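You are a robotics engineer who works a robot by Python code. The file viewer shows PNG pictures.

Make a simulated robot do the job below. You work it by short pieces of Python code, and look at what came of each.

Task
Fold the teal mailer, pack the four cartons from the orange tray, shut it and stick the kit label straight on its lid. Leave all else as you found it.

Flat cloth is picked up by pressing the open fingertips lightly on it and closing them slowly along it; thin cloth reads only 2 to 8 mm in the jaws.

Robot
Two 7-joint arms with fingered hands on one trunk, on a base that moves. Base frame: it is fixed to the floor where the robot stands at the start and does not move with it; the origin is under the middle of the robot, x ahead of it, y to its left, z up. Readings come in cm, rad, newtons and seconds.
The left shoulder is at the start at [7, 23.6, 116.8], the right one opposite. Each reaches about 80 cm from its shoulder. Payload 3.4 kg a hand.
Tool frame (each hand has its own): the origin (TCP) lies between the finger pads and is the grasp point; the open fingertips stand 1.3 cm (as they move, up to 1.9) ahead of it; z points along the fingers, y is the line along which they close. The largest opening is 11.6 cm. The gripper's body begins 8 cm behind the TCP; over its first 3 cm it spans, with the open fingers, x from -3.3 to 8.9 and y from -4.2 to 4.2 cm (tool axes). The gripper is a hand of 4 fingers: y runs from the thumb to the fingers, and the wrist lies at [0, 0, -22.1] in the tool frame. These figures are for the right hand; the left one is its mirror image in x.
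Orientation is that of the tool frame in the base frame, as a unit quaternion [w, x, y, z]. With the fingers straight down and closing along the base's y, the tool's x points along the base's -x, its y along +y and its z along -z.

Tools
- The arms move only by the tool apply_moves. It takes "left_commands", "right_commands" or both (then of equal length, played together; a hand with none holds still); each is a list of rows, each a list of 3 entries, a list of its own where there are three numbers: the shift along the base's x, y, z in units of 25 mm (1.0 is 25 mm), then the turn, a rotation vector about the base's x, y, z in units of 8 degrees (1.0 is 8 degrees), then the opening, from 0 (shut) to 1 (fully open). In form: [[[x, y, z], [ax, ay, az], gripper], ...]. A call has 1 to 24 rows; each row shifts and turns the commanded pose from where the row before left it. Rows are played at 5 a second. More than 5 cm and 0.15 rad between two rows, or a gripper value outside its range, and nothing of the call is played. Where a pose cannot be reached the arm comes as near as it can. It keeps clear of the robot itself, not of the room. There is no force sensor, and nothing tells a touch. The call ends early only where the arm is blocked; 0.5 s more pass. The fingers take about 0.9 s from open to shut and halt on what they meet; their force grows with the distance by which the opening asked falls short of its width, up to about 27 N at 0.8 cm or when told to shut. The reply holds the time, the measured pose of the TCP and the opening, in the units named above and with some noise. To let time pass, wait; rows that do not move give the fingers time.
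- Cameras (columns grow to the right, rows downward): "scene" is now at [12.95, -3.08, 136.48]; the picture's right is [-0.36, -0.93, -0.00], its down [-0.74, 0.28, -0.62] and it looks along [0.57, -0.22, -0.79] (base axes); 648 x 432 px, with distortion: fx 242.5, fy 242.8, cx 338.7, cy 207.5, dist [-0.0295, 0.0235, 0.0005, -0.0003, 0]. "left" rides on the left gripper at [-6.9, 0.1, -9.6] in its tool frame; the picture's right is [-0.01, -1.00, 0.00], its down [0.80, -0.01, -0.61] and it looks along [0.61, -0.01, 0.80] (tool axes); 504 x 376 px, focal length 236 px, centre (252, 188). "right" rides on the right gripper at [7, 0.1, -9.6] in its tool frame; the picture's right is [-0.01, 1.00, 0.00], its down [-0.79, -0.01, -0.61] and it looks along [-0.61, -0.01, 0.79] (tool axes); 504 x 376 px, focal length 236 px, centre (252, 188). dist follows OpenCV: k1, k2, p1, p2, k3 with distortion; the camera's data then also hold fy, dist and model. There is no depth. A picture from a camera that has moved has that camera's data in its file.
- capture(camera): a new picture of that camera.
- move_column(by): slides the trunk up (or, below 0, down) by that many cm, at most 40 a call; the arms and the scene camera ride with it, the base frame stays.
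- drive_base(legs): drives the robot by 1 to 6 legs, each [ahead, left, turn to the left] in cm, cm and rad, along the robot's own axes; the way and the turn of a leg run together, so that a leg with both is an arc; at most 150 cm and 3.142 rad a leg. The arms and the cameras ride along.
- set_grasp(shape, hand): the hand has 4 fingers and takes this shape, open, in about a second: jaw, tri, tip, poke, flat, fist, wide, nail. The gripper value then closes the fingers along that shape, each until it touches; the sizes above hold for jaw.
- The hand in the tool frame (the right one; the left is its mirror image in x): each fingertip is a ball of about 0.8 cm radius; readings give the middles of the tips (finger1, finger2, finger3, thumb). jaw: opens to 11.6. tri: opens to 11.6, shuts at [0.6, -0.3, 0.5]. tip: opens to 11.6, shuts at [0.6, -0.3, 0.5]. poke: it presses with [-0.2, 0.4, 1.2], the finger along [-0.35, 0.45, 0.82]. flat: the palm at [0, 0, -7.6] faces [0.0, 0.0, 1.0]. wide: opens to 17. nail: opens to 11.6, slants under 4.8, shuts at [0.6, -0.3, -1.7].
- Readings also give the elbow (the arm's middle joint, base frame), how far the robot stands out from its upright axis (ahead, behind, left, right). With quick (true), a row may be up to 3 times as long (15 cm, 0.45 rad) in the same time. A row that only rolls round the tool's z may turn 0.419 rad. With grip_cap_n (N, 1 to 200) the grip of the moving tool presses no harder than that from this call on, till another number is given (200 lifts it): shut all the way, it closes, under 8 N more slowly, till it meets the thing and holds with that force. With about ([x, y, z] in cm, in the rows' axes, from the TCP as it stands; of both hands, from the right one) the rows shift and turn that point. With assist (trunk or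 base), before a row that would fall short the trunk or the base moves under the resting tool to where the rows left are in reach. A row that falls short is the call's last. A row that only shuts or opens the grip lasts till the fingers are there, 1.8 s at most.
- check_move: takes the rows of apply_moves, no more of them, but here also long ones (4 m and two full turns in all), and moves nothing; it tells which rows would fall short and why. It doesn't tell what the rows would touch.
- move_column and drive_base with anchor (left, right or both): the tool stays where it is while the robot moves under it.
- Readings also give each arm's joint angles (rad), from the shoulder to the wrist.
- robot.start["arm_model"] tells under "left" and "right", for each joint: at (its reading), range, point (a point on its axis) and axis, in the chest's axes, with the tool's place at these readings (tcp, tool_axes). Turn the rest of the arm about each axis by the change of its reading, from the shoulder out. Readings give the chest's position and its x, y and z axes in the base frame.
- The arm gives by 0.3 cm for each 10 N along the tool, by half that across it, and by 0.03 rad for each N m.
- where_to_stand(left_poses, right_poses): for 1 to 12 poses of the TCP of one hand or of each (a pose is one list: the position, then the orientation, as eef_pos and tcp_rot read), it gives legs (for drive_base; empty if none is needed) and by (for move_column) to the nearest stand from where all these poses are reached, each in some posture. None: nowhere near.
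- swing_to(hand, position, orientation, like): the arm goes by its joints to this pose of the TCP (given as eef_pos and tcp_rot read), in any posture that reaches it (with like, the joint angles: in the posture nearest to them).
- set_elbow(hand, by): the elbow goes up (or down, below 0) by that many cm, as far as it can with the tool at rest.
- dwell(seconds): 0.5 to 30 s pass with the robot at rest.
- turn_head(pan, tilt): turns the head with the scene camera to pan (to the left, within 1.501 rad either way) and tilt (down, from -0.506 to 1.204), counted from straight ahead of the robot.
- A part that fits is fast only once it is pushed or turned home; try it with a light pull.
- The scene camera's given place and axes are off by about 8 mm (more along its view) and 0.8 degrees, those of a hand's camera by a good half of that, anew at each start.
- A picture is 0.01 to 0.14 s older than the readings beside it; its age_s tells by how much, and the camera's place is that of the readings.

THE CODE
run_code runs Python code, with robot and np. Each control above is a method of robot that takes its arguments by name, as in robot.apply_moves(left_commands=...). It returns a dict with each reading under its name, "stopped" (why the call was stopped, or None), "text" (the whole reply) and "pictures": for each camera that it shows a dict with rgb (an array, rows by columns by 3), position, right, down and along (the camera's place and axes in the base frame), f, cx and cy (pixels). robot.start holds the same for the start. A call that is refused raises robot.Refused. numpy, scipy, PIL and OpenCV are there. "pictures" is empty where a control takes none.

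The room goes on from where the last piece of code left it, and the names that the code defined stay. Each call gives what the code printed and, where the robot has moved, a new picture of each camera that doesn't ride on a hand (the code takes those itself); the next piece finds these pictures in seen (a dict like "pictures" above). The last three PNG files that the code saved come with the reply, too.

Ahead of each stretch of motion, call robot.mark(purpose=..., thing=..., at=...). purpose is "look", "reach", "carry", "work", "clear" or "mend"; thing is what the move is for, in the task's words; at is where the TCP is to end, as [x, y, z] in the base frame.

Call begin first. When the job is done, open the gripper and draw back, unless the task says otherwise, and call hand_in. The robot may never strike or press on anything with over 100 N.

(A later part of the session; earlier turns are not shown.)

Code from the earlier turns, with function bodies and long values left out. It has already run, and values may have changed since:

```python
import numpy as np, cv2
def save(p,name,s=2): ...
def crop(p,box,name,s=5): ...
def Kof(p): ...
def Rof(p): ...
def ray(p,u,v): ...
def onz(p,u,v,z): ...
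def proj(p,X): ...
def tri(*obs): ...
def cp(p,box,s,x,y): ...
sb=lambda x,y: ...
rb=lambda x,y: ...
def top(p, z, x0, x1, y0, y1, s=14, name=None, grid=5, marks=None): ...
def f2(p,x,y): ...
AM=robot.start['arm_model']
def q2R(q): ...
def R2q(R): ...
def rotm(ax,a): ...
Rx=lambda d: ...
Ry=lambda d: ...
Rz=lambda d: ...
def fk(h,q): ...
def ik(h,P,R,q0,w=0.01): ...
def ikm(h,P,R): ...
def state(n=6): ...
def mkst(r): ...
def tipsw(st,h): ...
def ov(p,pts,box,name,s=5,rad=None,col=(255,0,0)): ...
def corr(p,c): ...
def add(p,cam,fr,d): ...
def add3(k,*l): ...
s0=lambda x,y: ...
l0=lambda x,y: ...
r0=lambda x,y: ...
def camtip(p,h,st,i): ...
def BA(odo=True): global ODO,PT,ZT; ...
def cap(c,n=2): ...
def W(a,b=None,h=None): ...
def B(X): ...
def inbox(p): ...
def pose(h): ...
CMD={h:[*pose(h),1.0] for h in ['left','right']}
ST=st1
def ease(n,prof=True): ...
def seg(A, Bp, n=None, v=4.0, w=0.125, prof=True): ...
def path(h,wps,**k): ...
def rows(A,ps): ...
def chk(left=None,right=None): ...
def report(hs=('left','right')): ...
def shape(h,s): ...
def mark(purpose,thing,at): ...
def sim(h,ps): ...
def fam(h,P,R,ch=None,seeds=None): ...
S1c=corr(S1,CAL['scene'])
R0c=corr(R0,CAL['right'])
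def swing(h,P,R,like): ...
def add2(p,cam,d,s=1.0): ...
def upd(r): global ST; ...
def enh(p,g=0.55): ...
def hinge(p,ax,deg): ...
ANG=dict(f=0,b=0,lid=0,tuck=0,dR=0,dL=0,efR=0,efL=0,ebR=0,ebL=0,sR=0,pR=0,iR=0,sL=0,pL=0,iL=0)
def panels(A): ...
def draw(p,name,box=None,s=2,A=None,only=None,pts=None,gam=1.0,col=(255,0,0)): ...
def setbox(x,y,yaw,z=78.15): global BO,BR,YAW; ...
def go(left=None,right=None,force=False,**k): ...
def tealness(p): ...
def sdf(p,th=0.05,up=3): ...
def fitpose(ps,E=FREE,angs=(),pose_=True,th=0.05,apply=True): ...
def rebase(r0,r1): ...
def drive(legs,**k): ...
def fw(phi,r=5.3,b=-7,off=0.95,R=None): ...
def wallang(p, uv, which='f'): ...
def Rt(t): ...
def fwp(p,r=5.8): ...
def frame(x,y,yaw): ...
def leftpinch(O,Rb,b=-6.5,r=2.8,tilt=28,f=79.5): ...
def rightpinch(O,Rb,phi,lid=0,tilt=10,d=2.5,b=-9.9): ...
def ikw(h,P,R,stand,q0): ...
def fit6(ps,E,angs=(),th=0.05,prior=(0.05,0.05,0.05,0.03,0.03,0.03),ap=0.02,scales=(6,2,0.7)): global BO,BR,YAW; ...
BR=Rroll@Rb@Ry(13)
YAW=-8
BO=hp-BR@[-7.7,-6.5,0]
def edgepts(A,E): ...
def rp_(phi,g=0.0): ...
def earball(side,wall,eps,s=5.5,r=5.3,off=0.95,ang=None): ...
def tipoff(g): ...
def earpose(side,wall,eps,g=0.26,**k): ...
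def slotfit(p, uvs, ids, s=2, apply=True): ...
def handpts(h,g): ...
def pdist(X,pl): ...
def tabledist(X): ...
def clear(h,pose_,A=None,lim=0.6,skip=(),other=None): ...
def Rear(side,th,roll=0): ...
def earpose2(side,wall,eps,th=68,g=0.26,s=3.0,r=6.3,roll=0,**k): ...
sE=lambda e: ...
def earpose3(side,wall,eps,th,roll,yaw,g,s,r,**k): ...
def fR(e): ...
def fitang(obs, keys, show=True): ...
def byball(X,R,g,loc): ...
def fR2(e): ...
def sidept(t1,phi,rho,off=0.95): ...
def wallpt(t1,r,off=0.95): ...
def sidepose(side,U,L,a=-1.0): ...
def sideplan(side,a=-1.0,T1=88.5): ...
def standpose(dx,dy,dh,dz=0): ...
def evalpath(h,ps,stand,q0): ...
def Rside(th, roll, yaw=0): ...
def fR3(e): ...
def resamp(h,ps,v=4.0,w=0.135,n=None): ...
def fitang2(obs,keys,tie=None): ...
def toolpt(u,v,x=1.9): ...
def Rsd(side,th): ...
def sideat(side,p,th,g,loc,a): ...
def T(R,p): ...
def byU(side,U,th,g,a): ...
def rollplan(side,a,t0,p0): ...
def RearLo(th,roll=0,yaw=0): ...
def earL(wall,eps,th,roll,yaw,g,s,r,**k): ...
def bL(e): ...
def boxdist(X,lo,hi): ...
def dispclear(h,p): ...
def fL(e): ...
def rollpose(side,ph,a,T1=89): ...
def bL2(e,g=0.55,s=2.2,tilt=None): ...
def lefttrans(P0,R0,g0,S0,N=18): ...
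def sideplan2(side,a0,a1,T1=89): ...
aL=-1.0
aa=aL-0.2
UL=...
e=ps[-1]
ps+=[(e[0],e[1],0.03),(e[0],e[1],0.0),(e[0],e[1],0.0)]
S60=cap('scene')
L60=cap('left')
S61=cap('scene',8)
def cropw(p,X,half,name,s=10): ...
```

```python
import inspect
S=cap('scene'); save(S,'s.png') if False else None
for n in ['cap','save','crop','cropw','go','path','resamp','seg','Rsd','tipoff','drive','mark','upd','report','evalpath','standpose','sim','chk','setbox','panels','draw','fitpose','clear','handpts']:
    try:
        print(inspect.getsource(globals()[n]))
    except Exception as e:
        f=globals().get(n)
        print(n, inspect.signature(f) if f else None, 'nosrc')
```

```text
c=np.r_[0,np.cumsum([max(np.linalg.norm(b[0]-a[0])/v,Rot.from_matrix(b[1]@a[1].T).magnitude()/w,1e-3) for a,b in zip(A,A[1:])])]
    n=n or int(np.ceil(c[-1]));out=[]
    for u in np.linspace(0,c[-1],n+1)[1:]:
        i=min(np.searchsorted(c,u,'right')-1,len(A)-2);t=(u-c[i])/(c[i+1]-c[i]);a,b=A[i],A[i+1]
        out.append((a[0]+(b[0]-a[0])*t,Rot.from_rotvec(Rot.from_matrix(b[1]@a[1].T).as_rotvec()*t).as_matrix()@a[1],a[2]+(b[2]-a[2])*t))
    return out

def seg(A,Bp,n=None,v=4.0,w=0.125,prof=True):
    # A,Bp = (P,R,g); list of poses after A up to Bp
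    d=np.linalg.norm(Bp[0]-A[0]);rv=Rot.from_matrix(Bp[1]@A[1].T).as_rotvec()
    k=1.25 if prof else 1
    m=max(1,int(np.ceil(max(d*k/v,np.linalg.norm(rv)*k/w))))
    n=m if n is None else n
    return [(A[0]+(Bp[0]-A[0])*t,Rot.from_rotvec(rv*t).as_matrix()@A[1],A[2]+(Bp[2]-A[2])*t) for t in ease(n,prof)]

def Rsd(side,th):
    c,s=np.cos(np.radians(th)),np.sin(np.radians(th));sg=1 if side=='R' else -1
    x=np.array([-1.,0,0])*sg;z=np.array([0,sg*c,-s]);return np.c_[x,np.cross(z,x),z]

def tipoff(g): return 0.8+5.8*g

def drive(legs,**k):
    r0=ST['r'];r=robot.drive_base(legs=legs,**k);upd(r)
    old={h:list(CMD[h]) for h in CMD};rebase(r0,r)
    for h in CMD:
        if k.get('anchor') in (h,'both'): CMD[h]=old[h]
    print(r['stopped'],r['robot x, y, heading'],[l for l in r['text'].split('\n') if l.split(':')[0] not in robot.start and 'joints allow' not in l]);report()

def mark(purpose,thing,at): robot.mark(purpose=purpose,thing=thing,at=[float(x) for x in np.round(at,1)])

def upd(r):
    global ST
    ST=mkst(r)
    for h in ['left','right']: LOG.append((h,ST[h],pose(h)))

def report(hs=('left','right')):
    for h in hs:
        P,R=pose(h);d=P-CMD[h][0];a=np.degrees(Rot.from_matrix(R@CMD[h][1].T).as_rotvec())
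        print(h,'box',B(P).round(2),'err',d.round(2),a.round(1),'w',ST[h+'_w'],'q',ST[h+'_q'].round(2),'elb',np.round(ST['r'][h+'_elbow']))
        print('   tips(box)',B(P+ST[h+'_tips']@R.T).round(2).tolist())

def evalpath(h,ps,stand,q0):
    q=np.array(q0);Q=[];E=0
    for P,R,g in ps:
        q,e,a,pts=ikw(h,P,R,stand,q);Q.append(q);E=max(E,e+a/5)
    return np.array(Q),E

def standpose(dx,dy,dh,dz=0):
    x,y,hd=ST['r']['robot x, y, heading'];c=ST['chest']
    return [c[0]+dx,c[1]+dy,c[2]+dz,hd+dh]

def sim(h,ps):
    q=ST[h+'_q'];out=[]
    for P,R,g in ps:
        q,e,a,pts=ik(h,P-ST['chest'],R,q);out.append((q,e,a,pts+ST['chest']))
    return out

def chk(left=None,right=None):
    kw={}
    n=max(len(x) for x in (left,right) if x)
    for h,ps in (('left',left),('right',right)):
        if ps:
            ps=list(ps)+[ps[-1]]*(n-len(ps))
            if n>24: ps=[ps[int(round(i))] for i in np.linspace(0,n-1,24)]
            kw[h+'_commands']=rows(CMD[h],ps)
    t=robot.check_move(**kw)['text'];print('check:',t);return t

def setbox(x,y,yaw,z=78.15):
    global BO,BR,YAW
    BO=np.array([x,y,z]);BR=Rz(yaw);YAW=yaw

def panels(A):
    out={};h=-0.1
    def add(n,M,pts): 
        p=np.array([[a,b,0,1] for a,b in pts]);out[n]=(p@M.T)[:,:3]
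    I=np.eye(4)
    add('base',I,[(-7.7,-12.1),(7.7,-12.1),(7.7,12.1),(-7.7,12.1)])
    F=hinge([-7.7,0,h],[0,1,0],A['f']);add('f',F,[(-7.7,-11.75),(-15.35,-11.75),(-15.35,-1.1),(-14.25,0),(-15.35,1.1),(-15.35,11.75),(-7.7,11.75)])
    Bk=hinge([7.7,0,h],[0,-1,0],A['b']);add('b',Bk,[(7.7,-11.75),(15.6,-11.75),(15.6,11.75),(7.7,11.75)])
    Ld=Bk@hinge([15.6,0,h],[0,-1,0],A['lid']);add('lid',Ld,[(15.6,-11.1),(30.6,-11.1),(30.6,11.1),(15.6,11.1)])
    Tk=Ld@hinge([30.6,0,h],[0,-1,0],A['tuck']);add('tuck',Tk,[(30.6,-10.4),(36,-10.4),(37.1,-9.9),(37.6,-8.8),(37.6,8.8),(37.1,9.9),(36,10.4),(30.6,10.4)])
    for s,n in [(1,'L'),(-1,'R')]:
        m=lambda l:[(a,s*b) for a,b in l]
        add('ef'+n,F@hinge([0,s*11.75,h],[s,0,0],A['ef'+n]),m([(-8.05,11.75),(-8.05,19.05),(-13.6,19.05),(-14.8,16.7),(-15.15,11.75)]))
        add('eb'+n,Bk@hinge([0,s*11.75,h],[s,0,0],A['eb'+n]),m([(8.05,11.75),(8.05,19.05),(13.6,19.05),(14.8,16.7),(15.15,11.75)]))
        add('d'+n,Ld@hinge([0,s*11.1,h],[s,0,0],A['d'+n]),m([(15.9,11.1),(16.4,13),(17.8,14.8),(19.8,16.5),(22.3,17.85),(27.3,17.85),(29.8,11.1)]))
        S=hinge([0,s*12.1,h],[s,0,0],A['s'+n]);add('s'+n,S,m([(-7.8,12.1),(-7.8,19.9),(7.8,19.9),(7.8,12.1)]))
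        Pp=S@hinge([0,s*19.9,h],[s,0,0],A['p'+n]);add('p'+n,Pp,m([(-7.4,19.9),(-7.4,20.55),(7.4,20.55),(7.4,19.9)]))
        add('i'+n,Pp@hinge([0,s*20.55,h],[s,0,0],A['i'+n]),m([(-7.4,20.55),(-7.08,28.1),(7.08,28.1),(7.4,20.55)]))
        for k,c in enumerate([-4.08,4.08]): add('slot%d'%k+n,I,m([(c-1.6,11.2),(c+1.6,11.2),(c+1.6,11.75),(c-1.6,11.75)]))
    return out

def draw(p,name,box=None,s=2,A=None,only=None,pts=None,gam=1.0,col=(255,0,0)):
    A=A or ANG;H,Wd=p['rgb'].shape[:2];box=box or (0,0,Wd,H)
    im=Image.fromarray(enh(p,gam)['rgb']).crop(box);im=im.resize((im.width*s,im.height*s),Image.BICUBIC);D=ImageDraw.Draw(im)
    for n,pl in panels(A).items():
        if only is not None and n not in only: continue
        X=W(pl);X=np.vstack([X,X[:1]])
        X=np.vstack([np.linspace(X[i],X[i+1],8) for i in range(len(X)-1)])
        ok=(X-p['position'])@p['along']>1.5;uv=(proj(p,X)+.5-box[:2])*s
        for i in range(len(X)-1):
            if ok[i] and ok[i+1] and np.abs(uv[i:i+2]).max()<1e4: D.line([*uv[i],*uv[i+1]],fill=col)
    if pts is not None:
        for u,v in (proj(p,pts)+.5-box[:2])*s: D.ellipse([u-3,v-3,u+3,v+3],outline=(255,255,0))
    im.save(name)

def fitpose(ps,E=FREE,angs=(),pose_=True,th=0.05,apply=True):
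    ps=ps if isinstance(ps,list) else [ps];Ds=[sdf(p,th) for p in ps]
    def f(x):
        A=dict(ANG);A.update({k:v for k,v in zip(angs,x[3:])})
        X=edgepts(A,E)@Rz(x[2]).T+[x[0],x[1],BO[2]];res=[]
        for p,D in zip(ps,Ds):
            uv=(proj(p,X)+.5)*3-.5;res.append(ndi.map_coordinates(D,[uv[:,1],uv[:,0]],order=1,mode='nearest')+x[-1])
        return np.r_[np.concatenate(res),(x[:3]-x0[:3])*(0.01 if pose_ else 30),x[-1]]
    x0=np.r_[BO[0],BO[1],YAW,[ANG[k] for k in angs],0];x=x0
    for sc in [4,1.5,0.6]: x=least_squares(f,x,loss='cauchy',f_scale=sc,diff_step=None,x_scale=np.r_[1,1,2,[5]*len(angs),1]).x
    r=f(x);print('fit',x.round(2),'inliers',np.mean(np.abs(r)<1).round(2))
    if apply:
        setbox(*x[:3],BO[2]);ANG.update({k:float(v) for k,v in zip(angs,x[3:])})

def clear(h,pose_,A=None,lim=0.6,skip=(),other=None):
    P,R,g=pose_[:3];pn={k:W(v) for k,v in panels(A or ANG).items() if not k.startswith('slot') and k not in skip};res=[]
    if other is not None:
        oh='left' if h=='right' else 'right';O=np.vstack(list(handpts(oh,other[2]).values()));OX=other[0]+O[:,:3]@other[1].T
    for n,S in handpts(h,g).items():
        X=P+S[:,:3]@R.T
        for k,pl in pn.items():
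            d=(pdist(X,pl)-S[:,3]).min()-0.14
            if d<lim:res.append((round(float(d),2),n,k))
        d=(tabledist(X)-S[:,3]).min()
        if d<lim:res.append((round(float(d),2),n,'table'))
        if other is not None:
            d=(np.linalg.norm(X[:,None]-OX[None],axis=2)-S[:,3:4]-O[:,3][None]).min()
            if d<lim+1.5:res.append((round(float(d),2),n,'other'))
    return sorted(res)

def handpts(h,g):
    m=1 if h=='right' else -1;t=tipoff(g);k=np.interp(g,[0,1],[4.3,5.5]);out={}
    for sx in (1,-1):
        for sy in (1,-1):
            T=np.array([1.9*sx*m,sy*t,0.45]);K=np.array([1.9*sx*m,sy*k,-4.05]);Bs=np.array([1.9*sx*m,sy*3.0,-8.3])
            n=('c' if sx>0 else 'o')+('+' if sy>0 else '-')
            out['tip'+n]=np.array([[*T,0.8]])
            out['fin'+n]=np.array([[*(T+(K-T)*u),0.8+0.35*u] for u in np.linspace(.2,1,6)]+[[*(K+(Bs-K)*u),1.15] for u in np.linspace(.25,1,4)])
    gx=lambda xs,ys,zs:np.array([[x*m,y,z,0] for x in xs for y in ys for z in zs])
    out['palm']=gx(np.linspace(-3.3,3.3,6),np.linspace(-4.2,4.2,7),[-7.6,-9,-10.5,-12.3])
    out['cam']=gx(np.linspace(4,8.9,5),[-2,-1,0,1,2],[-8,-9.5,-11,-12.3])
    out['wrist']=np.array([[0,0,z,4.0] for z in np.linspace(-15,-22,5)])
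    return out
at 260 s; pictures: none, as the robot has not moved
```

```python
print(ANG, BO, YAW)
S=cap('scene');Lp=cap('left');Rp=cap('right')
crop(S,(0,0,648,432),'s.png',2);crop(Lp,(0,0,504,376),'l.png',2);crop(Rp,(0,0,504,376),'r.png',2)
report()
```

```text
{'f': 89, 'b': 85.5161855559414, 'lid': 1, 'tuck': 0.3444038491784849, 'dR': 0, 'dL': 0, 'efR': 90, 'efL': 90, 'ebR': 90, 'ebL': 90, 'sR': 90, 'pR': 90, 'iR': 90, 'sL': 90, 'pL': 90, 'iL': 90} [ 44.92017314 -42.61997188  78.15      ] 7.155726902425947
left box [-1.15 11.87  2.26] err [0.03 0.17 0.11] [ 0.  -0.   0.1] w 2.09 q [ 0.67  0.35 -0.98  1.74 -2.38  1.82  2.75] elb [25. -6. 97.]
   tips(box) [[-2.97, 11.17, 2.28], [0.68, 11.26, 2.29], [0.79, 13.27, 2.04], [-2.96, 13.03, 2.02]]
right box [  0.09 -11.37   1.11] err [0.12 0.32 0.76] [ 2.1 -0.1  0.4] w 10.23 q [ 0.79  0.63 -1.03  1.66  0.97 -1.62 -0.89] elb [ 24. -74. 102.]
   tips(box) [[-1.85, -5.23, 0.67], [1.92, -5.27, 0.71], [2.04, -16.73, 0.48], [-1.69, -17.09, 0.54]]
at 260 s; pictures: s.png, l.png, r.png
```

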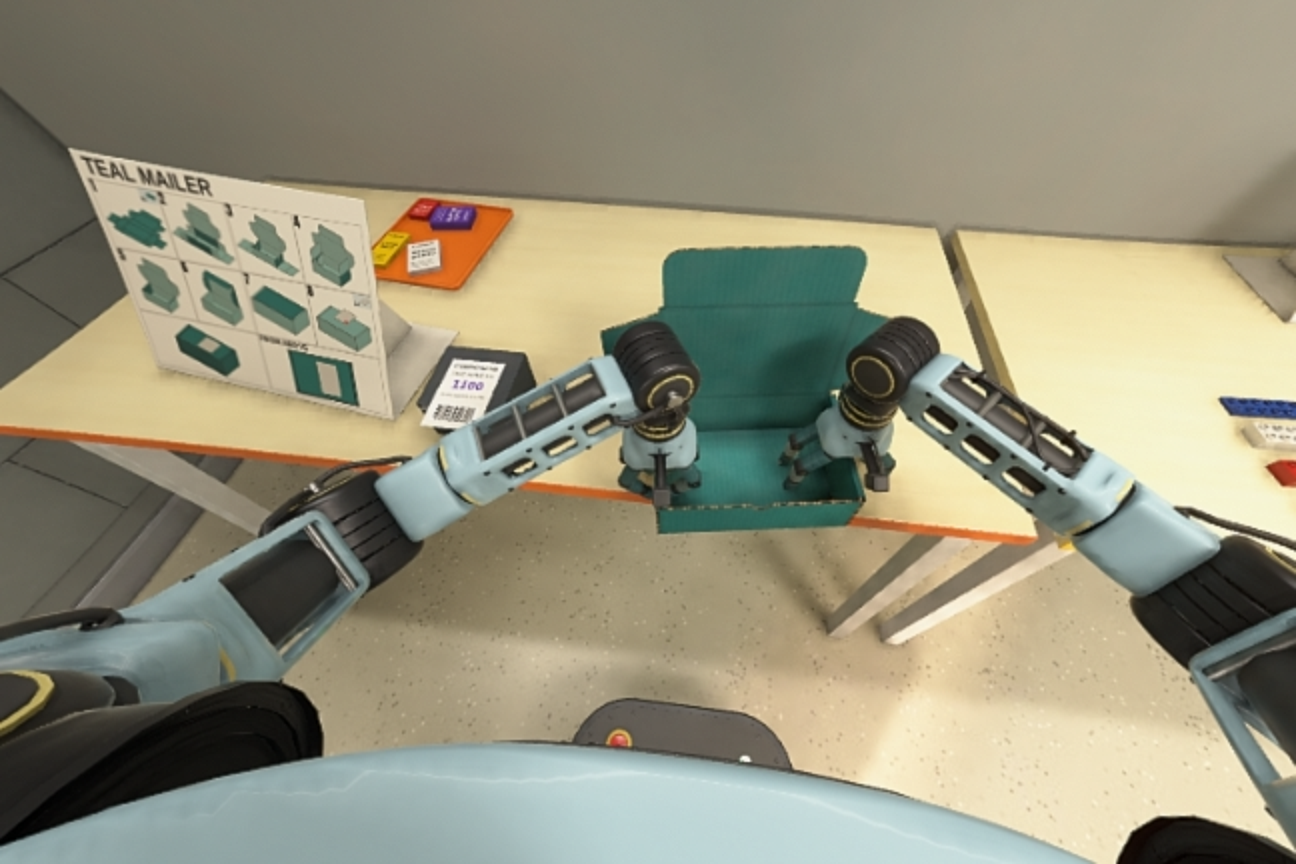

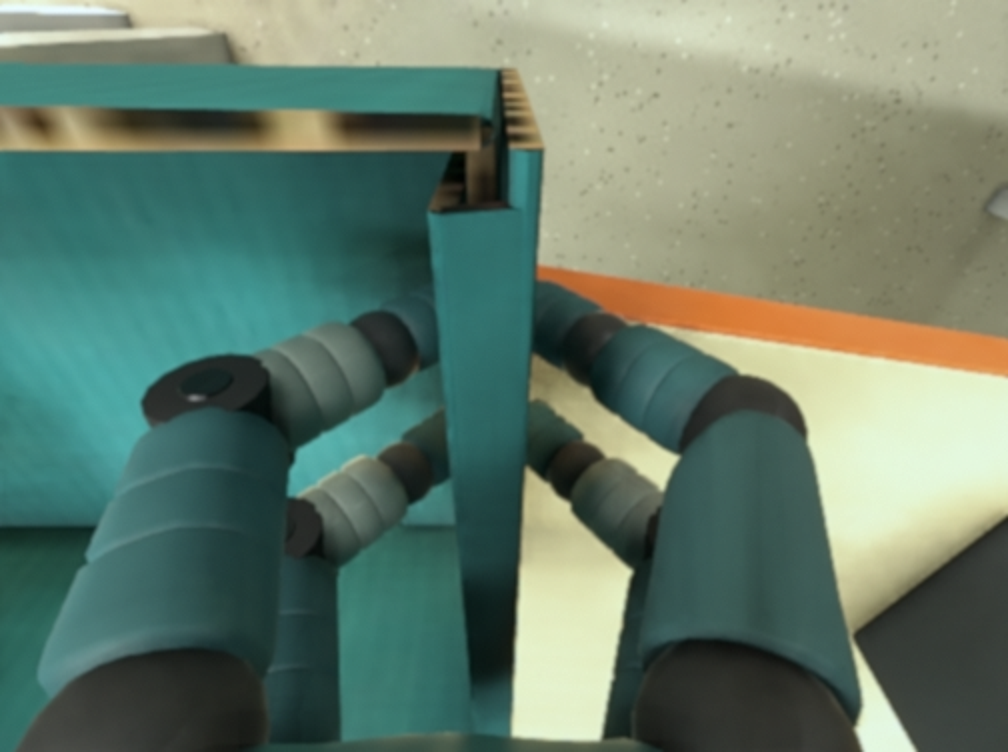

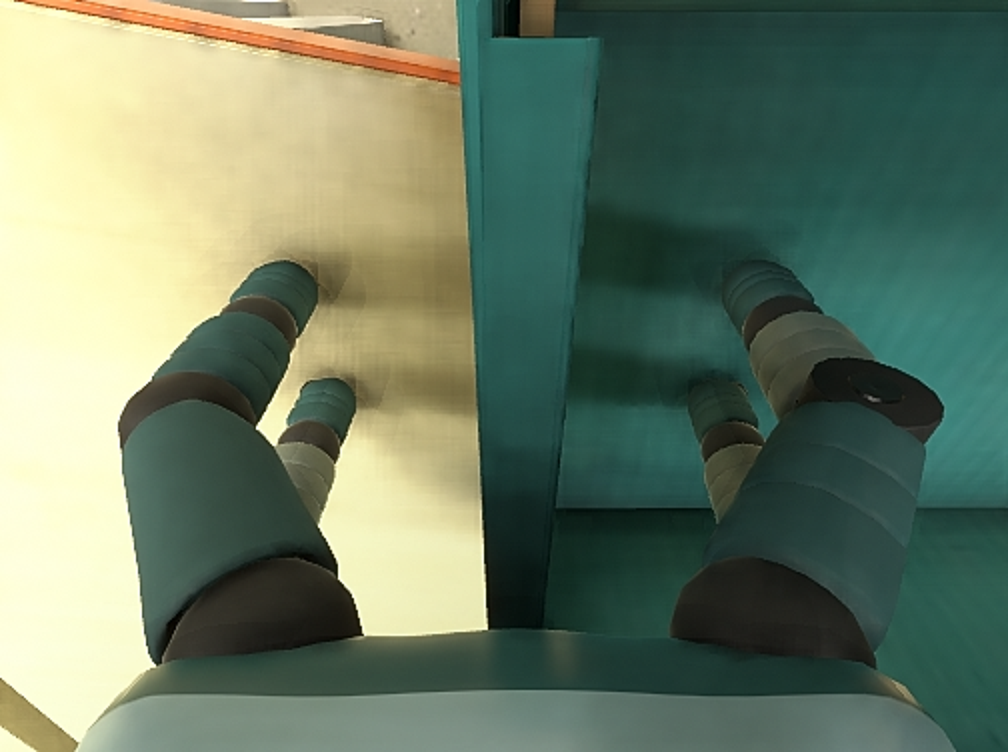

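```python
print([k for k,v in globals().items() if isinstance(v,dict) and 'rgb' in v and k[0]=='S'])
print(ST['r']['text'])
S=cap('scene',6)
crop(S,(170,89,270,154),'a.png',10)
crop(S1c,(149,114,249,189),'b.png',10)
crop(S,(30,70,210,215),'c.png',6)
```

```text
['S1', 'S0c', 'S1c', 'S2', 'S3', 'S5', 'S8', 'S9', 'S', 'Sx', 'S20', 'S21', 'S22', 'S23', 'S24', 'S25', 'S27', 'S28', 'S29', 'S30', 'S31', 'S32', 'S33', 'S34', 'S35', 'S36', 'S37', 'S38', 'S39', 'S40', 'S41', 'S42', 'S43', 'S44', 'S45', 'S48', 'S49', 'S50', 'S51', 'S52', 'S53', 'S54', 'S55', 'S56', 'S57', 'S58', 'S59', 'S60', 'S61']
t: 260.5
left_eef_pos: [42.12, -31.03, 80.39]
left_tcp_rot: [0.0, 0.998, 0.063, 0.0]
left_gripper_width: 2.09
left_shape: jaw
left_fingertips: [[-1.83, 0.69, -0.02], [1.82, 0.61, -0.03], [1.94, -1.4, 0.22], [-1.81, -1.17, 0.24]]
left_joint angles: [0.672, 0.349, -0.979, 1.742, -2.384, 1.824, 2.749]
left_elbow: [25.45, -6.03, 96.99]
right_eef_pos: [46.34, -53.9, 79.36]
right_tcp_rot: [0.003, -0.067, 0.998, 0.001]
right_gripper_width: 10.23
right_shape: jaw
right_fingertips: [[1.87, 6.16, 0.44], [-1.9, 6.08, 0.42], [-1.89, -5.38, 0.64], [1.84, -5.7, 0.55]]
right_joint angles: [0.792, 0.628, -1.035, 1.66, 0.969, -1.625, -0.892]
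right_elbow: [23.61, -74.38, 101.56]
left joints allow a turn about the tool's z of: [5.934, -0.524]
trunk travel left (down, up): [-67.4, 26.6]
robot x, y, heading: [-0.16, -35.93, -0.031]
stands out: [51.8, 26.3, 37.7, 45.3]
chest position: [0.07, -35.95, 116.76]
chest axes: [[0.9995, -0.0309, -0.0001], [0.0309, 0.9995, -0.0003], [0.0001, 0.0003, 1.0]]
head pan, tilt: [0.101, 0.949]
at 260 s; pictures: a.png, b.png, c.png
```

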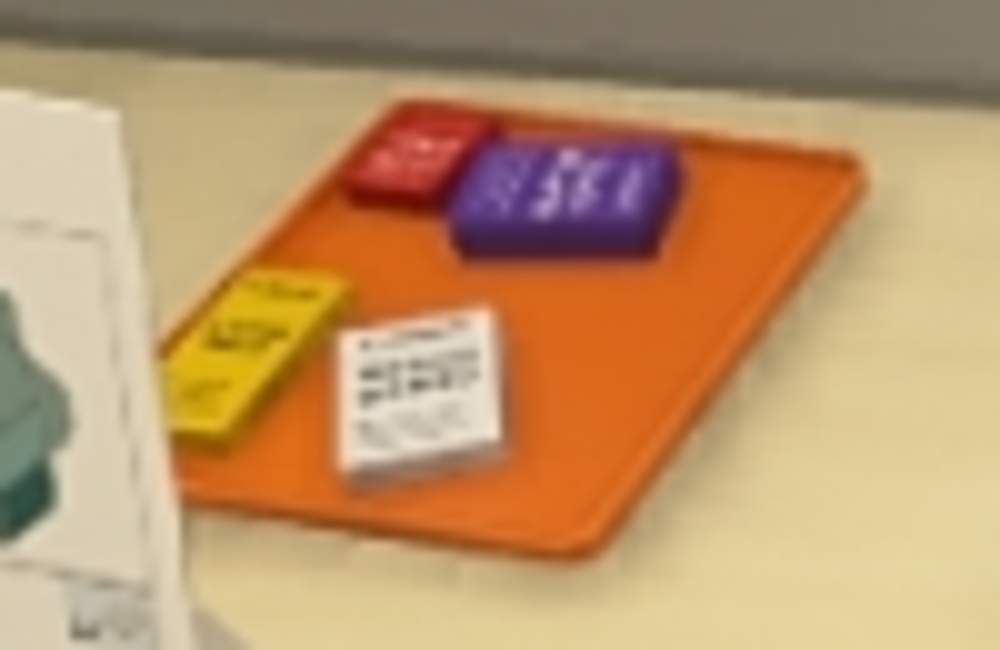

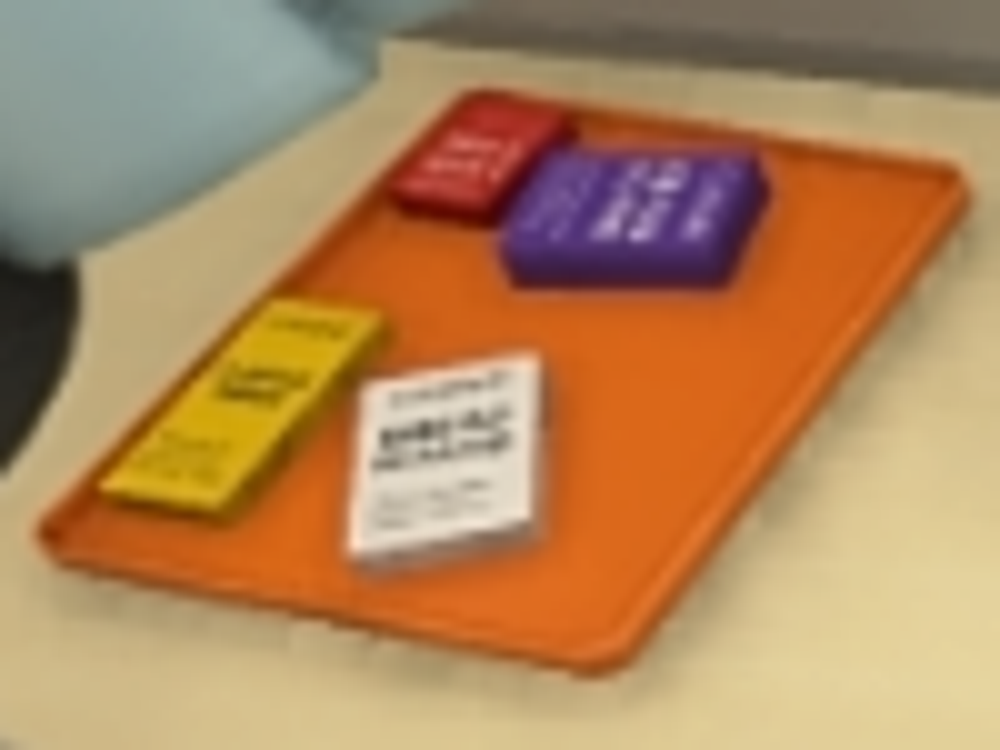

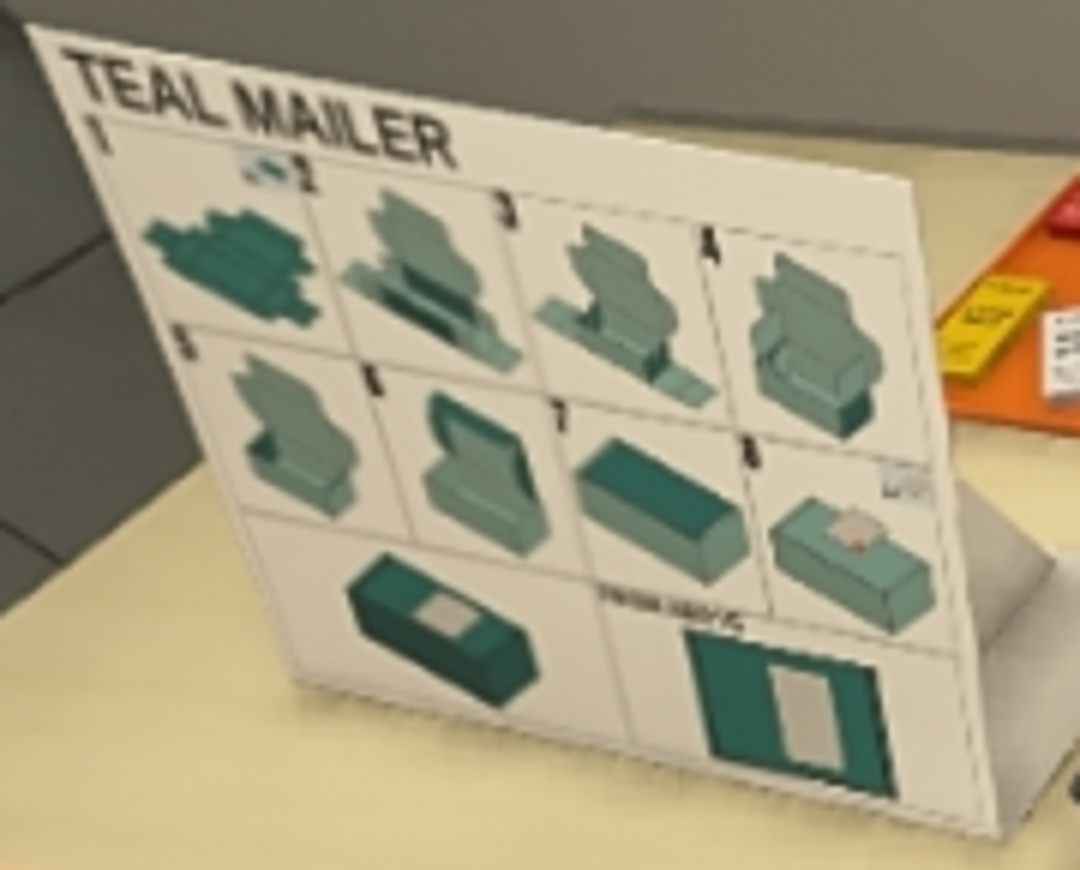

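```python
c1=lambda u,v:(S1c,149+u/10-.5,114+v/10-.5)
c2=lambda u,v:(S,170+u/10-.5,89+v/10-.5)
cart1={'white':[(360,385),(540,352),(535,520),(348,560)],'yellow':[(268,300),(385,312),(222,508),(100,490)],'purple':[(548,152),(755,150),(715,252),(498,250)],'red':[(470,95),(572,112),(490,212),(388,192)]}
cart2={'white':[(338,330),(495,305),(502,440),(340,472)],'yellow':[(245,268),(350,278),(222,438),None],'purple':[(480,142),(678,140),(655,225),(448,222)],'red':[(400,102),(497,115),(440,190),(345,182)]}
for k in cart1:
    print(k)
    for a,b in zip(cart1[k],cart2[k]):
        if b: print('  ',tri(c1(*a),c2(*b)))
for k,z in [('white',79.7),('yellow',79.3),('purple',81.3),('red',80.2)]:
    for f,d in ((c1,cart1),(c2,cart2)):
        X=np.array([onz(*f(*a),z) for a in d[k] if a]);print(k,X[:,:2].round(1).tolist(),np.linalg.norm(X-np.roll(X,1,0),axis=1).round(1))
for a in [(465,88),(975,175),(615,680),(35,540)]: print('tray',onz(*c1(*a),79).round(1))
for a in [(395,98),(868,160),(585,562)]: print('tray',onz(*c2(*a),79).round(1))
print(robot.start['text'][:1500])
top(S1c,79.5,72,110,0,38,s=24,name='a.png');top(S,79.5,72,110,0,38,s=24,name='b.png')
```

```text
white
   (array([87.75986497, 22.03456559, 81.69450084]), [array([-0.1, -0.1]), array([0.1, 0.1])])
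   (array([90.68575367, 17.27707414, 81.03277331]), [array([-0., -0.]), array([0., 0.])])
   (array([83.76846547, 14.73848533, 80.09129241]), [array([-0.1, -0.1]), array([0.1, 0.1])])
   (array([80.9521094 , 19.62611161, 80.54287221]), [array([-0.1, -0.1]), array([0.1, 0.1])])
yellow
   (array([91.94023611, 27.76429016, 81.31401254]), [array([-0., -0.]), array([0., 0.])])
   (array([92.35631692, 23.92136757, 80.78323201]), [array([-0., -0.]), array([0., 0.])])
   (array([83.06508642, 25.31259062, 80.16087171]), [array([-0., -0.]), array([0., 0.])])
purple
   (array([100.69291595,  21.40635281,  81.58955   ]), [array([-0.2, -0.2]), array([0.2, 0.2])])
   (array([100.70151447,  13.00676369,  82.17686483]), [array([0.2, 0.2]), array([-0.2, -0.2])])
   (array([95.27952629, 12.30690687, 81.90432911]), [array([0.5, 0.3]), array([-0.4, -0.3])])
   (array([95.04214758, 20.5871281 , 81.64622546]), [array([-0.1, -0.1]), array([0.1, 0.1])])
red
   (array([104.80911774,  26.86189058,  80.71319492]), [array([-0.2, -0.2]), array([0.2, 0.2])])
   (array([104.08299727,  22.34717791,  80.77927738]), [array([-0.1, -0.1]), array([0.1, 0.1])])
   (array([96.33608865, 21.19671031, 82.21841796]), [array([-0., -0.]), array([0., 0.])])
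   (array([97.91628871, 26.20787342, 81.41217176]), [array([0.1, 0.1]), array([-0.1, -0.1])])
white [[89.8, 24.1], [92.1, 18.6], [84.1, 15.0], [81.7, 20.4]] [8.9 6.  8.7 5.9]
white [[90.5, 24.2], [92.6, 18.5], [84.3, 15.1], [82.0, 20.5]] [9.2 6.  8.9 5.8]
yellow [[94.1, 30.1], [93.9, 25.5], [83.8, 26.3], [84.2, 30.8]] [ 9.9  4.6 10.1  4.6]
yellow [[94.8, 30.1], [94.5, 25.5], [84.1, 26.2]] [11.4  4.6 10.4]
purple [[101.0, 21.6], [101.9, 13.9], [96.1, 13.1], [95.4, 20.9]] [5.6 7.7 5.8 7.9]
purple [[101.3, 21.8], [102.0, 13.7], [96.0, 12.6], [95.6, 21.0]] [5.7 8.2 6.1 8.4]
red [[105.4, 27.3], [104.8, 22.9], [98.7, 23.3], [99.4, 27.7]] [6.  4.5 6.1 4.4]
red [[105.8, 27.6], [105.1, 23.0], [99.4, 23.3], [99.7, 27.5]] [6.  4.6 5.7 4.2]
tray [107.4  29.1  79. ]
tray [104.2   7.   79. ]
tray [78.2  9.9 79. ]
tray [82.  32.1 79. ]
tray [108.   29.2  79. ]
tray [104.8   7.   79. ]
tray [78.5 10.1 79. ]
t: 0.0
left_eef_pos: [48.76, 7.43, 103.61]
left_tcp_rot: [-0.001, 0.0, 1.0, 0.001]
left_gripper_width: 11.58
left_shape: jaw
left_fingertips: [[-1.97, 6.58, 0.57], [1.92, 6.63, 0.6], [1.9, -6.6, 0.45], [-1.87, -6.65, 0.56]]
left_joint angles: [1.606, 0.442, -1.342, 1.548, -1.546, 1.813, -0.457]
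left_elbow: [32.74, 33.01, 118.62]
right_eef_pos: [36.51, -40.24, 106.6]
right_tcp_rot: [0.0, -0.001, 1.0, 0.001]
right_gripper_width: 11.6
right_shape: jaw
right_fingertips: [[1.84, 6.64, 0.51], [-1.94, 6.56, 0.56], [-1.91, -6.67, 0.47], [1.9, -6.47, 0.55]]
right_joint angles: [0.314, 1.801, -0.045, 2.021, -1.251, 1.716, 2.002]
right_elbow: [7.76, -50.32, 123.82]
trunk travel left (down, up): [-67.5, 26.5]
robot x, y, heading: [0.08, -0.29, 0.0]
stands out: [58.3, 26.3, 39.5, 57.3]
chest position: [0.21, -0.13, 116.8]
chest axes: [[1.0, 0.0, -0.0024], [0.0, 1.0, 0.0012], [0.0024, -0.0012, 1.0]]
head pan, tilt: [-0.367, 0.906]
at 260 s; pictures: a.png, b.png
```

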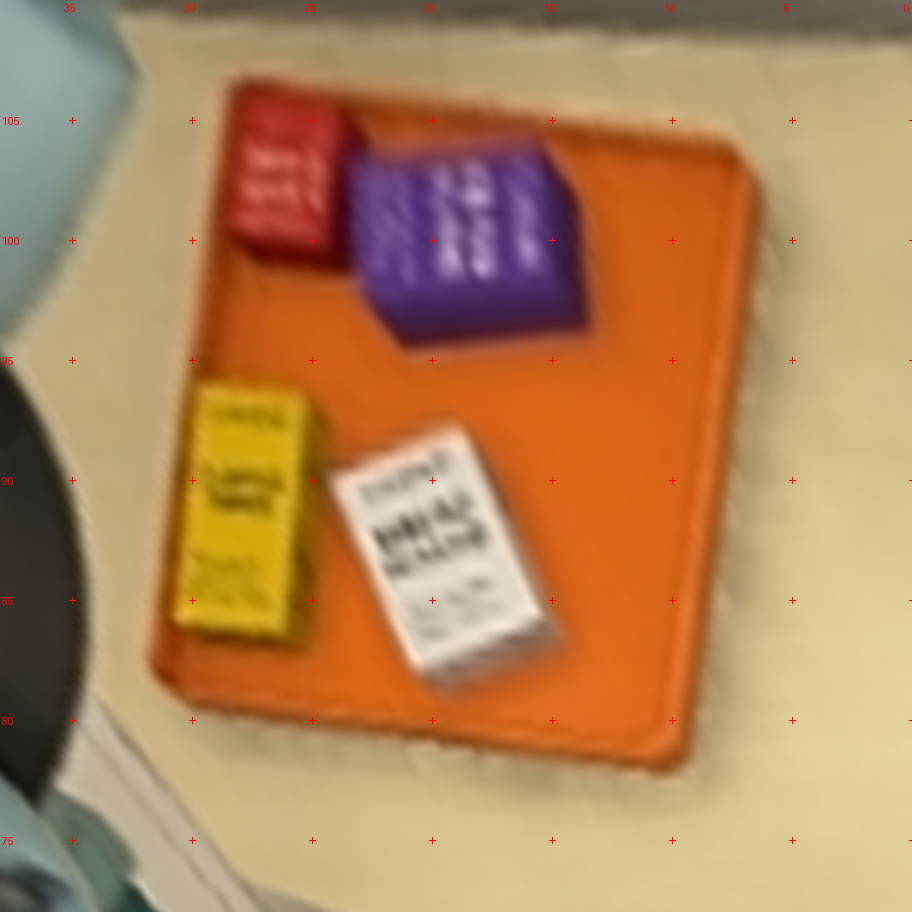

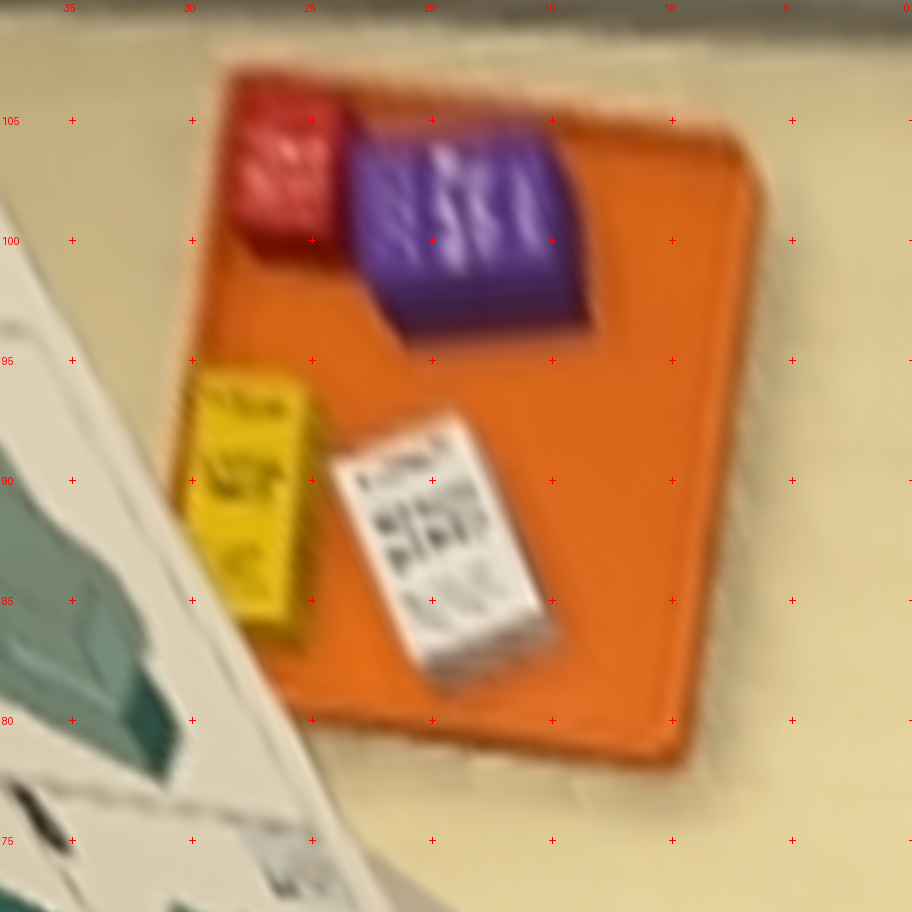

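```python
from scipy.spatial.transform import Rotation as Rot
def quat(R):
    q=Rot.from_matrix(R).as_quat();return [float(q[3]),float(q[0]),float(q[1]),float(q[2])]
def Rfw(h,az,pitch):
    # fingers toward azimuth az, pitched down; closing horizontal; camera on the upper side
    z=np.array([np.cos(np.radians(az))*np.cos(np.radians(pitch)),np.sin(np.radians(az))*np.cos(np.radians(pitch)),-np.sin(np.radians(pitch))])
    up=np.array([np.cos(np.radians(az))*np.sin(np.radians(pitch)),np.sin(np.radians(az))*np.sin(np.radians(pitch)),np.cos(np.radians(pitch))])
    x=up if h=='right' else -up
    return np.c_[x,np.cross(z,x),z]
x0,y0,h0=ST['r']['robot x, y, heading']
for h in ['left','right']:
  for pitch in [90,70,50,35]:
    P=[102,25.2,80.5];R=Rfw(h,0,pitch)
    r=robot.where_to_stand(**{h+'_poses':[list(P)+quat(R)]})
    L=r.get('legs');x,y,hd=x0,y0,h0
    if L:
        for a,l,t in L:
            hm=hd+t/2;k=np.sinc(t/2/np.pi)
            x+=k*(a*np.cos(hm)-l*np.sin(hm));y+=k*(a*np.sin(hm)+l*np.cos(hm));hd+=t
    print(h,pitch,L,r.get('by'),'->',round(x,1),round(y,1),round(hd,2))
print(r['text'])
print(AM if 'AM' in globals() else None)
```

```text
left 90 [[37.5, 45.0, 0.0], [0.0, 0.0, -0.524]] 0.0 -> 38.7 7.9 -0.56
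left 70 [[45.0, 30.0, 0.0]] 0.0 -> 45.7 -7.3 -0.03
left 50 [[37.5, 30.0, 0.0]] 0.0 -> 38.3 -7.1 -0.03
left 35 [[37.5, 30.0, 0.0]] 0.0 -> 38.3 -7.1 -0.03
right 90 [[30.0, 67.5, 0.0], [0.0, 0.0, 1.047]] -10.0 -> 31.9 30.6 1.02
right 70 [[37.5, 60.0, 0.0], [0.0, 0.0, 0.524]] 0.0 -> 39.2 22.9 0.49
right 50 [[45.0, 67.5, 0.0]] 0.0 -> 46.9 30.1 -0.03
right 35 [[45.0, 67.5, 0.0]] 0.0 -> 46.9 30.1 -0.03
legs: [[45.0, 67.5, 0.0]]
by: 0.0
{'left': {'at': [1.60535, 0.44104, -1.34268, 1.54793, -1.54549, 1.8134, -0.45728], 'range': [[-1.15192, 2.96706], [-0.40143, 2.56563], [-2.56563, 2.56563], [0.03491, 2.51327], [-2.86234, 2.86234], [-2.00713, 2.00713], [-3.00197, 3.00197]], 'point': [[6.72, 17.06, 0.01], [6.72, 23.75, 0.0], [14.13, 27.25, 0.27], [32.6, 32.89, 1.59], [39.32, 25.72, 4.03], [48.15, 7.75, 9.05], [48.17, 7.75, 3.55]], 'axis': [[0.0, -1.0, 0.0012], [-0.0369, 0.0012, 0.9993], [-0.9037, -0.4268, -0.0329], [0.1324, -0.2056, -0.9696], [-0.4278, 0.8706, -0.243], [0.8972, 0.4416, 0.0028], [-0.0037, 0.0013, 1.0]], 'slides': [False, False, False, False, False, False, False], 'tcp': [48.23, 7.72, -13.1], 'tool_axes': [[-1.0, -0.0001, -0.0037], [-0.0001, 1.0, -0.0013], [0.0037, -0.0013, -1.0]]}, 'right': {'at': [0.31451, 1.80188, -0.04608, 2.02179, -1.25053, 1.71496, 2.00259], 'range': [[-1.15192, 2.96706], [-0.40143, 2.56563], [-2.56563, 2.56563], [0.03491, 2.51327], [-2.86234, 2.86234], [-2.00713, 2.00713], [-3.00197, 3.00197]], 'point': [[6.72, -16.78, 0.04], [6.72, -23.47, 0.05], [6.13, -31.46, 1.85], [7.53, -50.12, 6.81], [17.27, -48.61, 9.13], [35.8, -40.05, 12.15], [35.82, -40.05, 6.65]], 'axis': [[0.0, -1.0, 0.0012], [-0.9502, -0.0004, -0.3116], [-0.0714, -0.9732, 0.2188], [-0.2592, 0.2299, 0.9381], [0.898, 0.415, 0.1464], [-0.4191, 0.9079, -0.0028], [0.0037, -0.0014, -1.0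]], 'slides': [False, False, False, False, False, False, False], 'tcp': [35.88, -40.08, -9.99], 'tool_axes': [[-1.0, -0.0007, -0.0037], [-0.0007, 1.0, -0.0014], [0.0037, -0.0014, -1.0]]}}
at 260 s; pictures: scene
```

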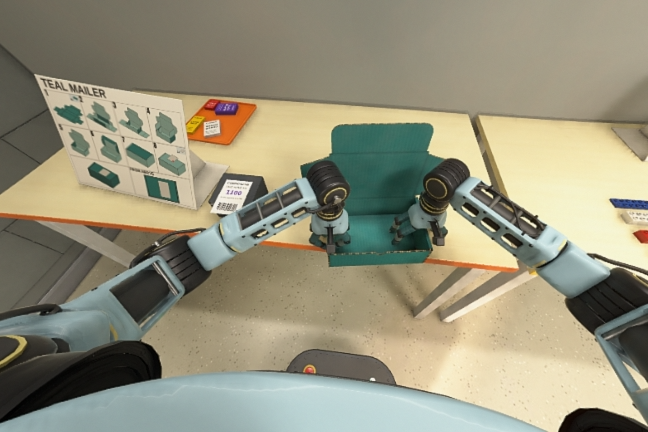

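```python
def wts(**kw):
    r=robot.where_to_stand(**kw)
    L=r.get('legs');x,y,hd=ST['r']['robot x, y, heading']
    if L is None: return None,r['text']
    for a,l,t in L:
        hm=hd+t/2;k=np.sinc(t/2/np.pi)
        x+=k*(a*np.cos(hm)-l*np.sin(hm));y+=k*(a*np.sin(hm)+l*np.cos(hm));hd+=t
    return (round(x,1),round(y,1),round(hd,2),r.get('by'))
for X in [90,100,110,120,130,145]:
    for z in [82,110]:
        print(X,z,wts(left_poses=[[X,-10,z]+quat(Rfw('left',0,45))],right_poses=[[X,-50,z]+quat(Rfw('right',0,45))]))
```

```text
90 82 (np.float64(22.6), np.float64(-29.1), -0.03, -10.0)
90 110 (np.float64(22.6), np.float64(-29.1), -0.03, 0.0)
100 82 (np.float64(37.3), np.float64(-37.1), -0.03, 0.0)
100 110 (np.float64(37.3), np.float64(-37.1), -0.03, 0.0)
110 82 (np.float64(45.7), np.float64(-7.3), -0.03, 0.0)
110 110 (np.float64(45.5), np.float64(-14.8), -0.03, 10.0)
120 82 (None, 'legs: None\nby: None')
120 110 (np.float64(45.5), np.float64(-14.8), -0.03, 10.0)
130 82 (None, 'legs: None\nby: None')
130 110 (None, 'legs: None\nby: None')
145 82 (None, 'legs: None\nby: None')
145 110 (None, 'legs: None\nby: None')
at 260 s; pictures: scene
```

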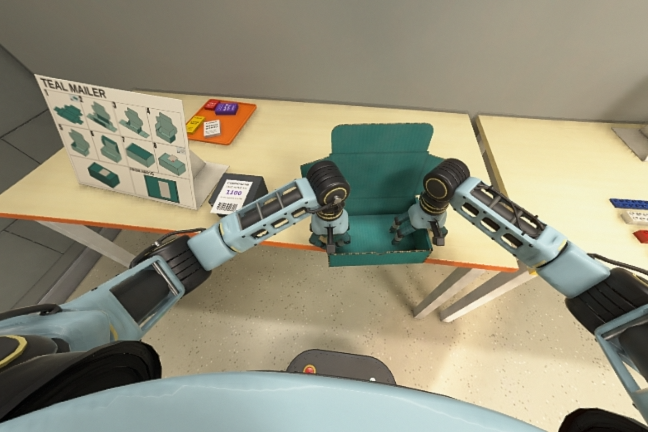

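```python
for X,Y in [(-60,-35),(-90,-35),(-130,-35),(-170,-35),(30,60),(30,100),(30,140),(30,-140),(112,-60),(112,-80),(112,30),(112,60)]:
    print(X,Y,wts(left_poses=[[X,Y+20,82]+quat(Rfw('left',0,45))],right_poses=[[X,Y-20,82]+quat(Rfw('right',0,45))]))
for X in [104,108,112,116,120,124]:
    print(X,wts(left_poses=[[X,-10,105]+quat(Rfw('left',0,60))]))
```

```text
-60 -35 (np.float64(-45.1), np.float64(-34.5), -0.03, 0.0)
-90 -35 (np.float64(-75.1), np.float64(-33.6), -0.03, 0.0)
-130 -35 (np.float64(-112.6), np.float64(-32.4), -0.03, 0.0)
-170 -35 (None, 'legs: None\nby: None')
30 60 (np.float64(-5.6), np.float64(31.8), -0.03, 0.0)
30 100 (np.float64(-4.4), np.float64(69.3), -0.03, 0.0)
30 140 (None, 'legs: None\nby: None')
30 -140 (np.float64(-2.5), np.float64(-110.9), -0.03, 0.0)
112 -60 (None, 'legs: None\nby: None')
112 -80 (None, 'legs: None\nby: None')
112 30 (np.float64(46.9), np.float64(30.1), -0.03, 0.0)
112 60 (np.float64(78.5), np.float64(81.7), -0.03, 0.0)
104 (np.float64(37.8), np.float64(-22.1), -0.29, 0.0)
108 (np.float64(37.6), np.float64(-29.6), -0.29, 10.0)
112 (np.float64(37.8), np.float64(-22.1), -0.56, 0.0)
116 (np.float64(37.6), np.float64(-29.6), -0.56, 10.0)
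120 (np.float64(37.6), np.float64(-29.6), -0.56, 10.0)
124 (None, 'legs: None\nby: None')
at 260 s; pictures: scene
```

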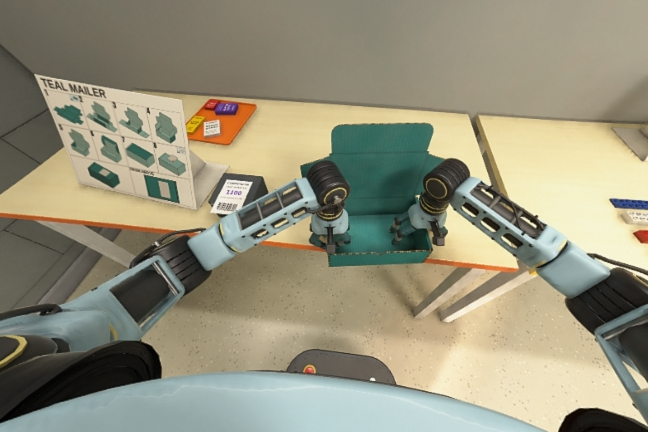

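```python
q,e,a,pts=ikw('left',*pose('left'),standpose(0,0,0),ST['left_q']);print(q.round(2),e,a,pts.round(1))
CARD=np.array([[50,10.4,78],[57,50,78],[72,47,104.3],[65,7.5,104.3]])
def Rv(h,camaz,tilt=0,taz=0):
    # vertical hand, camera on the side camaz; fingers lean by tilt toward azimuth taz
    c=np.array([np.cos(np.radians(camaz)),np.sin(np.radians(camaz)),0]);x=c if h=='right' else -c;z=np.array([0,0,-1.])
    R=np.c_[x,np.cross(z,x),z];ax=np.array([np.sin(np.radians(taz)),-np.cos(np.radians(taz)),0])
    return rotm(ax,np.radians(tilt))@R
print(Rv('left',180,20,0).round(2))
def armpts(pts):
    return np.vstack([np.linspace(pts[i],pts[i+1],6) for i in range(1,len(pts)-1)])
def carddist(pts): return pdist(armpts(pts),CARD).min()
print(carddist(pts))
print(onz(S,62,148,77.9),onz(S,0,193,77.9),onz(S,140,90,77.9),onz(S,300,103,77.9),onz(S,467,114,77.9))
```

```text
[ 0.68  0.34 -0.98  1.73 -2.38  1.82  2.75] 1.0557104439301538e-05 0.00010724824241161643 [[  7.3 -19.1 116.8]
 [  7.5 -12.4 116.8]
 [ 12.5  -9.8 110.7]
 [ 25.6  -6.1  97.1]
 [ 32.3 -13.7  97.5]
 [ 42.3 -31.  102.6]
 [ 42.3 -31.   97.1]]
[[ 0.94 -0.    0.34]
 [-0.   -1.    0.  ]
 [ 0.34 -0.   -0.94]]
33.982842580143995
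[73.0453618  69.77884842 77.9       ] [51.84972034 71.16503876 77.9       ] [113.99594371  64.92231377  77.9       ] [109.06515173 -10.93671642  77.9       ] [106.79994496 -82.09061241  77.9       ]
at 260 s; pictures: none, as the robot has not moved
```

```python
CT={'white':(87,19.5,79.3,203),'yellow':(89,28,79.2,175),'purple':(98.7,17.3,80,187),'red':(102,25.2,79.5,172)}
def lin(ps,v=3,w=0.12):
    out=[]
    for a,b in zip(ps,ps[1:]): out+=seg(a,b,v=v,w=w,prof=False)
    return out
def evalstand(h,stand,box,q0):
    bx,by,byaw=box;res=[];q=np.array(q0)
    Pb=np.array([bx,by,80.5]);Rb=Rv(h,180+byaw)
    up=np.array([0,0,10.])
    ps=[(Pb+up,Rb,.5)]
    for k,(x,y,z,az) in CT.items():
        P=np.array([x,y,z]);R=Rv(h,az)
        ps+=[(P+up,R,.5),(P,R,.5),(P+up,R,.5),(Pb+up,Rb,.5),(Pb,Rb,.5),(Pb+up,Rb,.5)]
    Q=[];E=0;C=99;D=0
    for P,R,g in lin(ps,6,.25):
        q,e,a,pts=ikw(h,P,R,stand,q);Q.append(q);E=max(E,e+a/5);C=min(C,carddist(pts));D=max(D,np.linalg.norm(pts[5]-pts[1]))
    Q=np.array(Q);return round(E,2),round(C,1),round(D,1),Q.min(0).round(1),Q.max(0).round(1)
qL0=[1.2,0.8,-0.9,1.5,-1.9,1.3,2.3]
for st in [(39,-12,120,-0.4),(39,-12,126,-0.4),(39,-6,126,-0.4),(39,-6,126,-0.55),(39,-14,124,-0.55),(39,-20,120,-0.55),(43,-8,126,-0.2),(42,-8,126,-0.4)]:
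    print('L',st,*evalstand('left',st,(81,-24,-14),qL0))
qR0=[1.2,0.8,-0.9,1.5,-1.9,1.3,2.3]
for st in [(39,5,120,0.5),(39,12,120,0.5),(39,12,124,0.4),(42,15,120,0.3)]:
    print('R',st,*evalstand('right',st,(84,-22,0),qR0))
```

```text
L (39, -12, 120, -0.4) 0.0 8.1 54.0 [ 0.7  0.4 -1.5  0.9 -2.1  0.9  1.5] [ 1.2  1.9 -1.1  2.2 -1.5  1.7  3. ]
L (39, -12, 126, -0.4) 0.0 11.5 56.4 [ 0.6  0.4 -1.5  0.7 -2.2  0.8  1.4] [ 1.1  1.8 -1.2  2.1 -1.5  1.6  3. ]
L (39, -6, 126, -0.4) 0.0 10.0 54.8 [ 0.5  0.1 -1.4  0.9 -2.2  0.8  1.6] [ 1.   1.7 -1.1  2.1 -1.6  1.7  3. ]
L (39, -6, 126, -0.55) 0.13 8.6 53.0 [ 0.1  0.3 -1.3  1.  -2.4  0.6  1.7] [ 0.9  2.  -0.5  2.2 -1.3  1.8  3. ]
L (39, -14, 124, -0.55) 0.0 10.9 54.9 [ 0.5  0.6 -1.7  0.9 -2.2  0.6  1.4] [ 1.   2.  -1.   2.3 -1.2  1.7  3. ]
L (39, -20, 120, -0.55) 0.0 11.7 56.2 [ 0.8  0.9 -1.9  0.7 -2.1  0.7  1.2] [ 1.1  2.2 -1.1  2.4 -1.2  1.6  3. ]
L (43, -8, 126, -0.2) 0.0 8.5 54.7 [ 0.7 -0.1 -1.5  0.9 -2.2  1.   1.7] [ 1.1  1.5 -1.2  2.1 -1.7  1.6  3. ]
L (42, -8, 126, -0.4) 0.0 9.5 52.7 [ 0.3  0.2 -1.3  1.1 -2.4  0.7  1.7] [ 0.9  1.8 -0.8  2.2 -1.5  1.8  3. ]
R (39, 5, 120, 0.5) 12.31 12.3 58.0 [ 0.4 -0.1 -2.6  0.  -2.3  0.8  1.9] [ 1.9  2.1 -0.7  2.3 -0.5  2.   3. ]
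R (39, 12, 120, 0.5) 0.08 12.0 58.0 [ 0.5  0.  -1.8  0.2 -2.3  0.7  2. ] [ 1.3  2.2 -0.8  2.3 -1.4  1.8  3. ]
R (39, 12, 124, 0.4) 14.51 13.2 58.0 [ 0.7 -0.1 -2.6  0.  -2.1  0.8  1.1] [ 1.4  1.9 -1.2  2.1 -0.2  2.   3. ]
R (42, 15, 120, 0.3) 0.49 11.6 58.0 [ 0.6 -0.2 -1.6  0.2 -2.2  0.9  2.1] [ 1.3  2.  -1.   2.2 -1.5  1.8  3. ]
at 260 s; pictures: none, as the robot has not moved
```

```python
P,R,g=CMD['left'][:3]
mark('clear','teal mailer left wall',P)
go(left=[(P,R,0.3)])
Lp=cap('left',3);crop(Lp,(0,0,504,376),'l.png',2)
```

```text
t 262.5 chest [  0.17 -35.84 116.68]
left box [-1.04 11.95  2.17] err [0.13 0.27 0.02] [-0.  0. -0.] w 3.57 q [ 0.67  0.35 -0.98  1.74 -2.38  1.82  2.75] elb [26. -6. 97.]
   tips(box) [[-2.94, 9.44, 1.74], [0.87, 9.4, 1.83], [0.92, 14.61, 1.66], [-2.78, 14.47, 1.77]]
right box [  0.15 -11.5    1.06] err [0.2  0.2  0.71] [ 2.1 -0.   0.2] w 10.41 q [ 0.79  0.63 -1.03  1.66  0.97 -1.63 -0.9 ] elb [ 24. -75. 102.]
   tips(box) [[-1.85, -5.19, 0.69], [2.0, -5.24, 0.81], [2.08, -17.38, 0.56], [-1.68, -17.49, 0.53]]
at 262 s; pictures: scene, l.png
```

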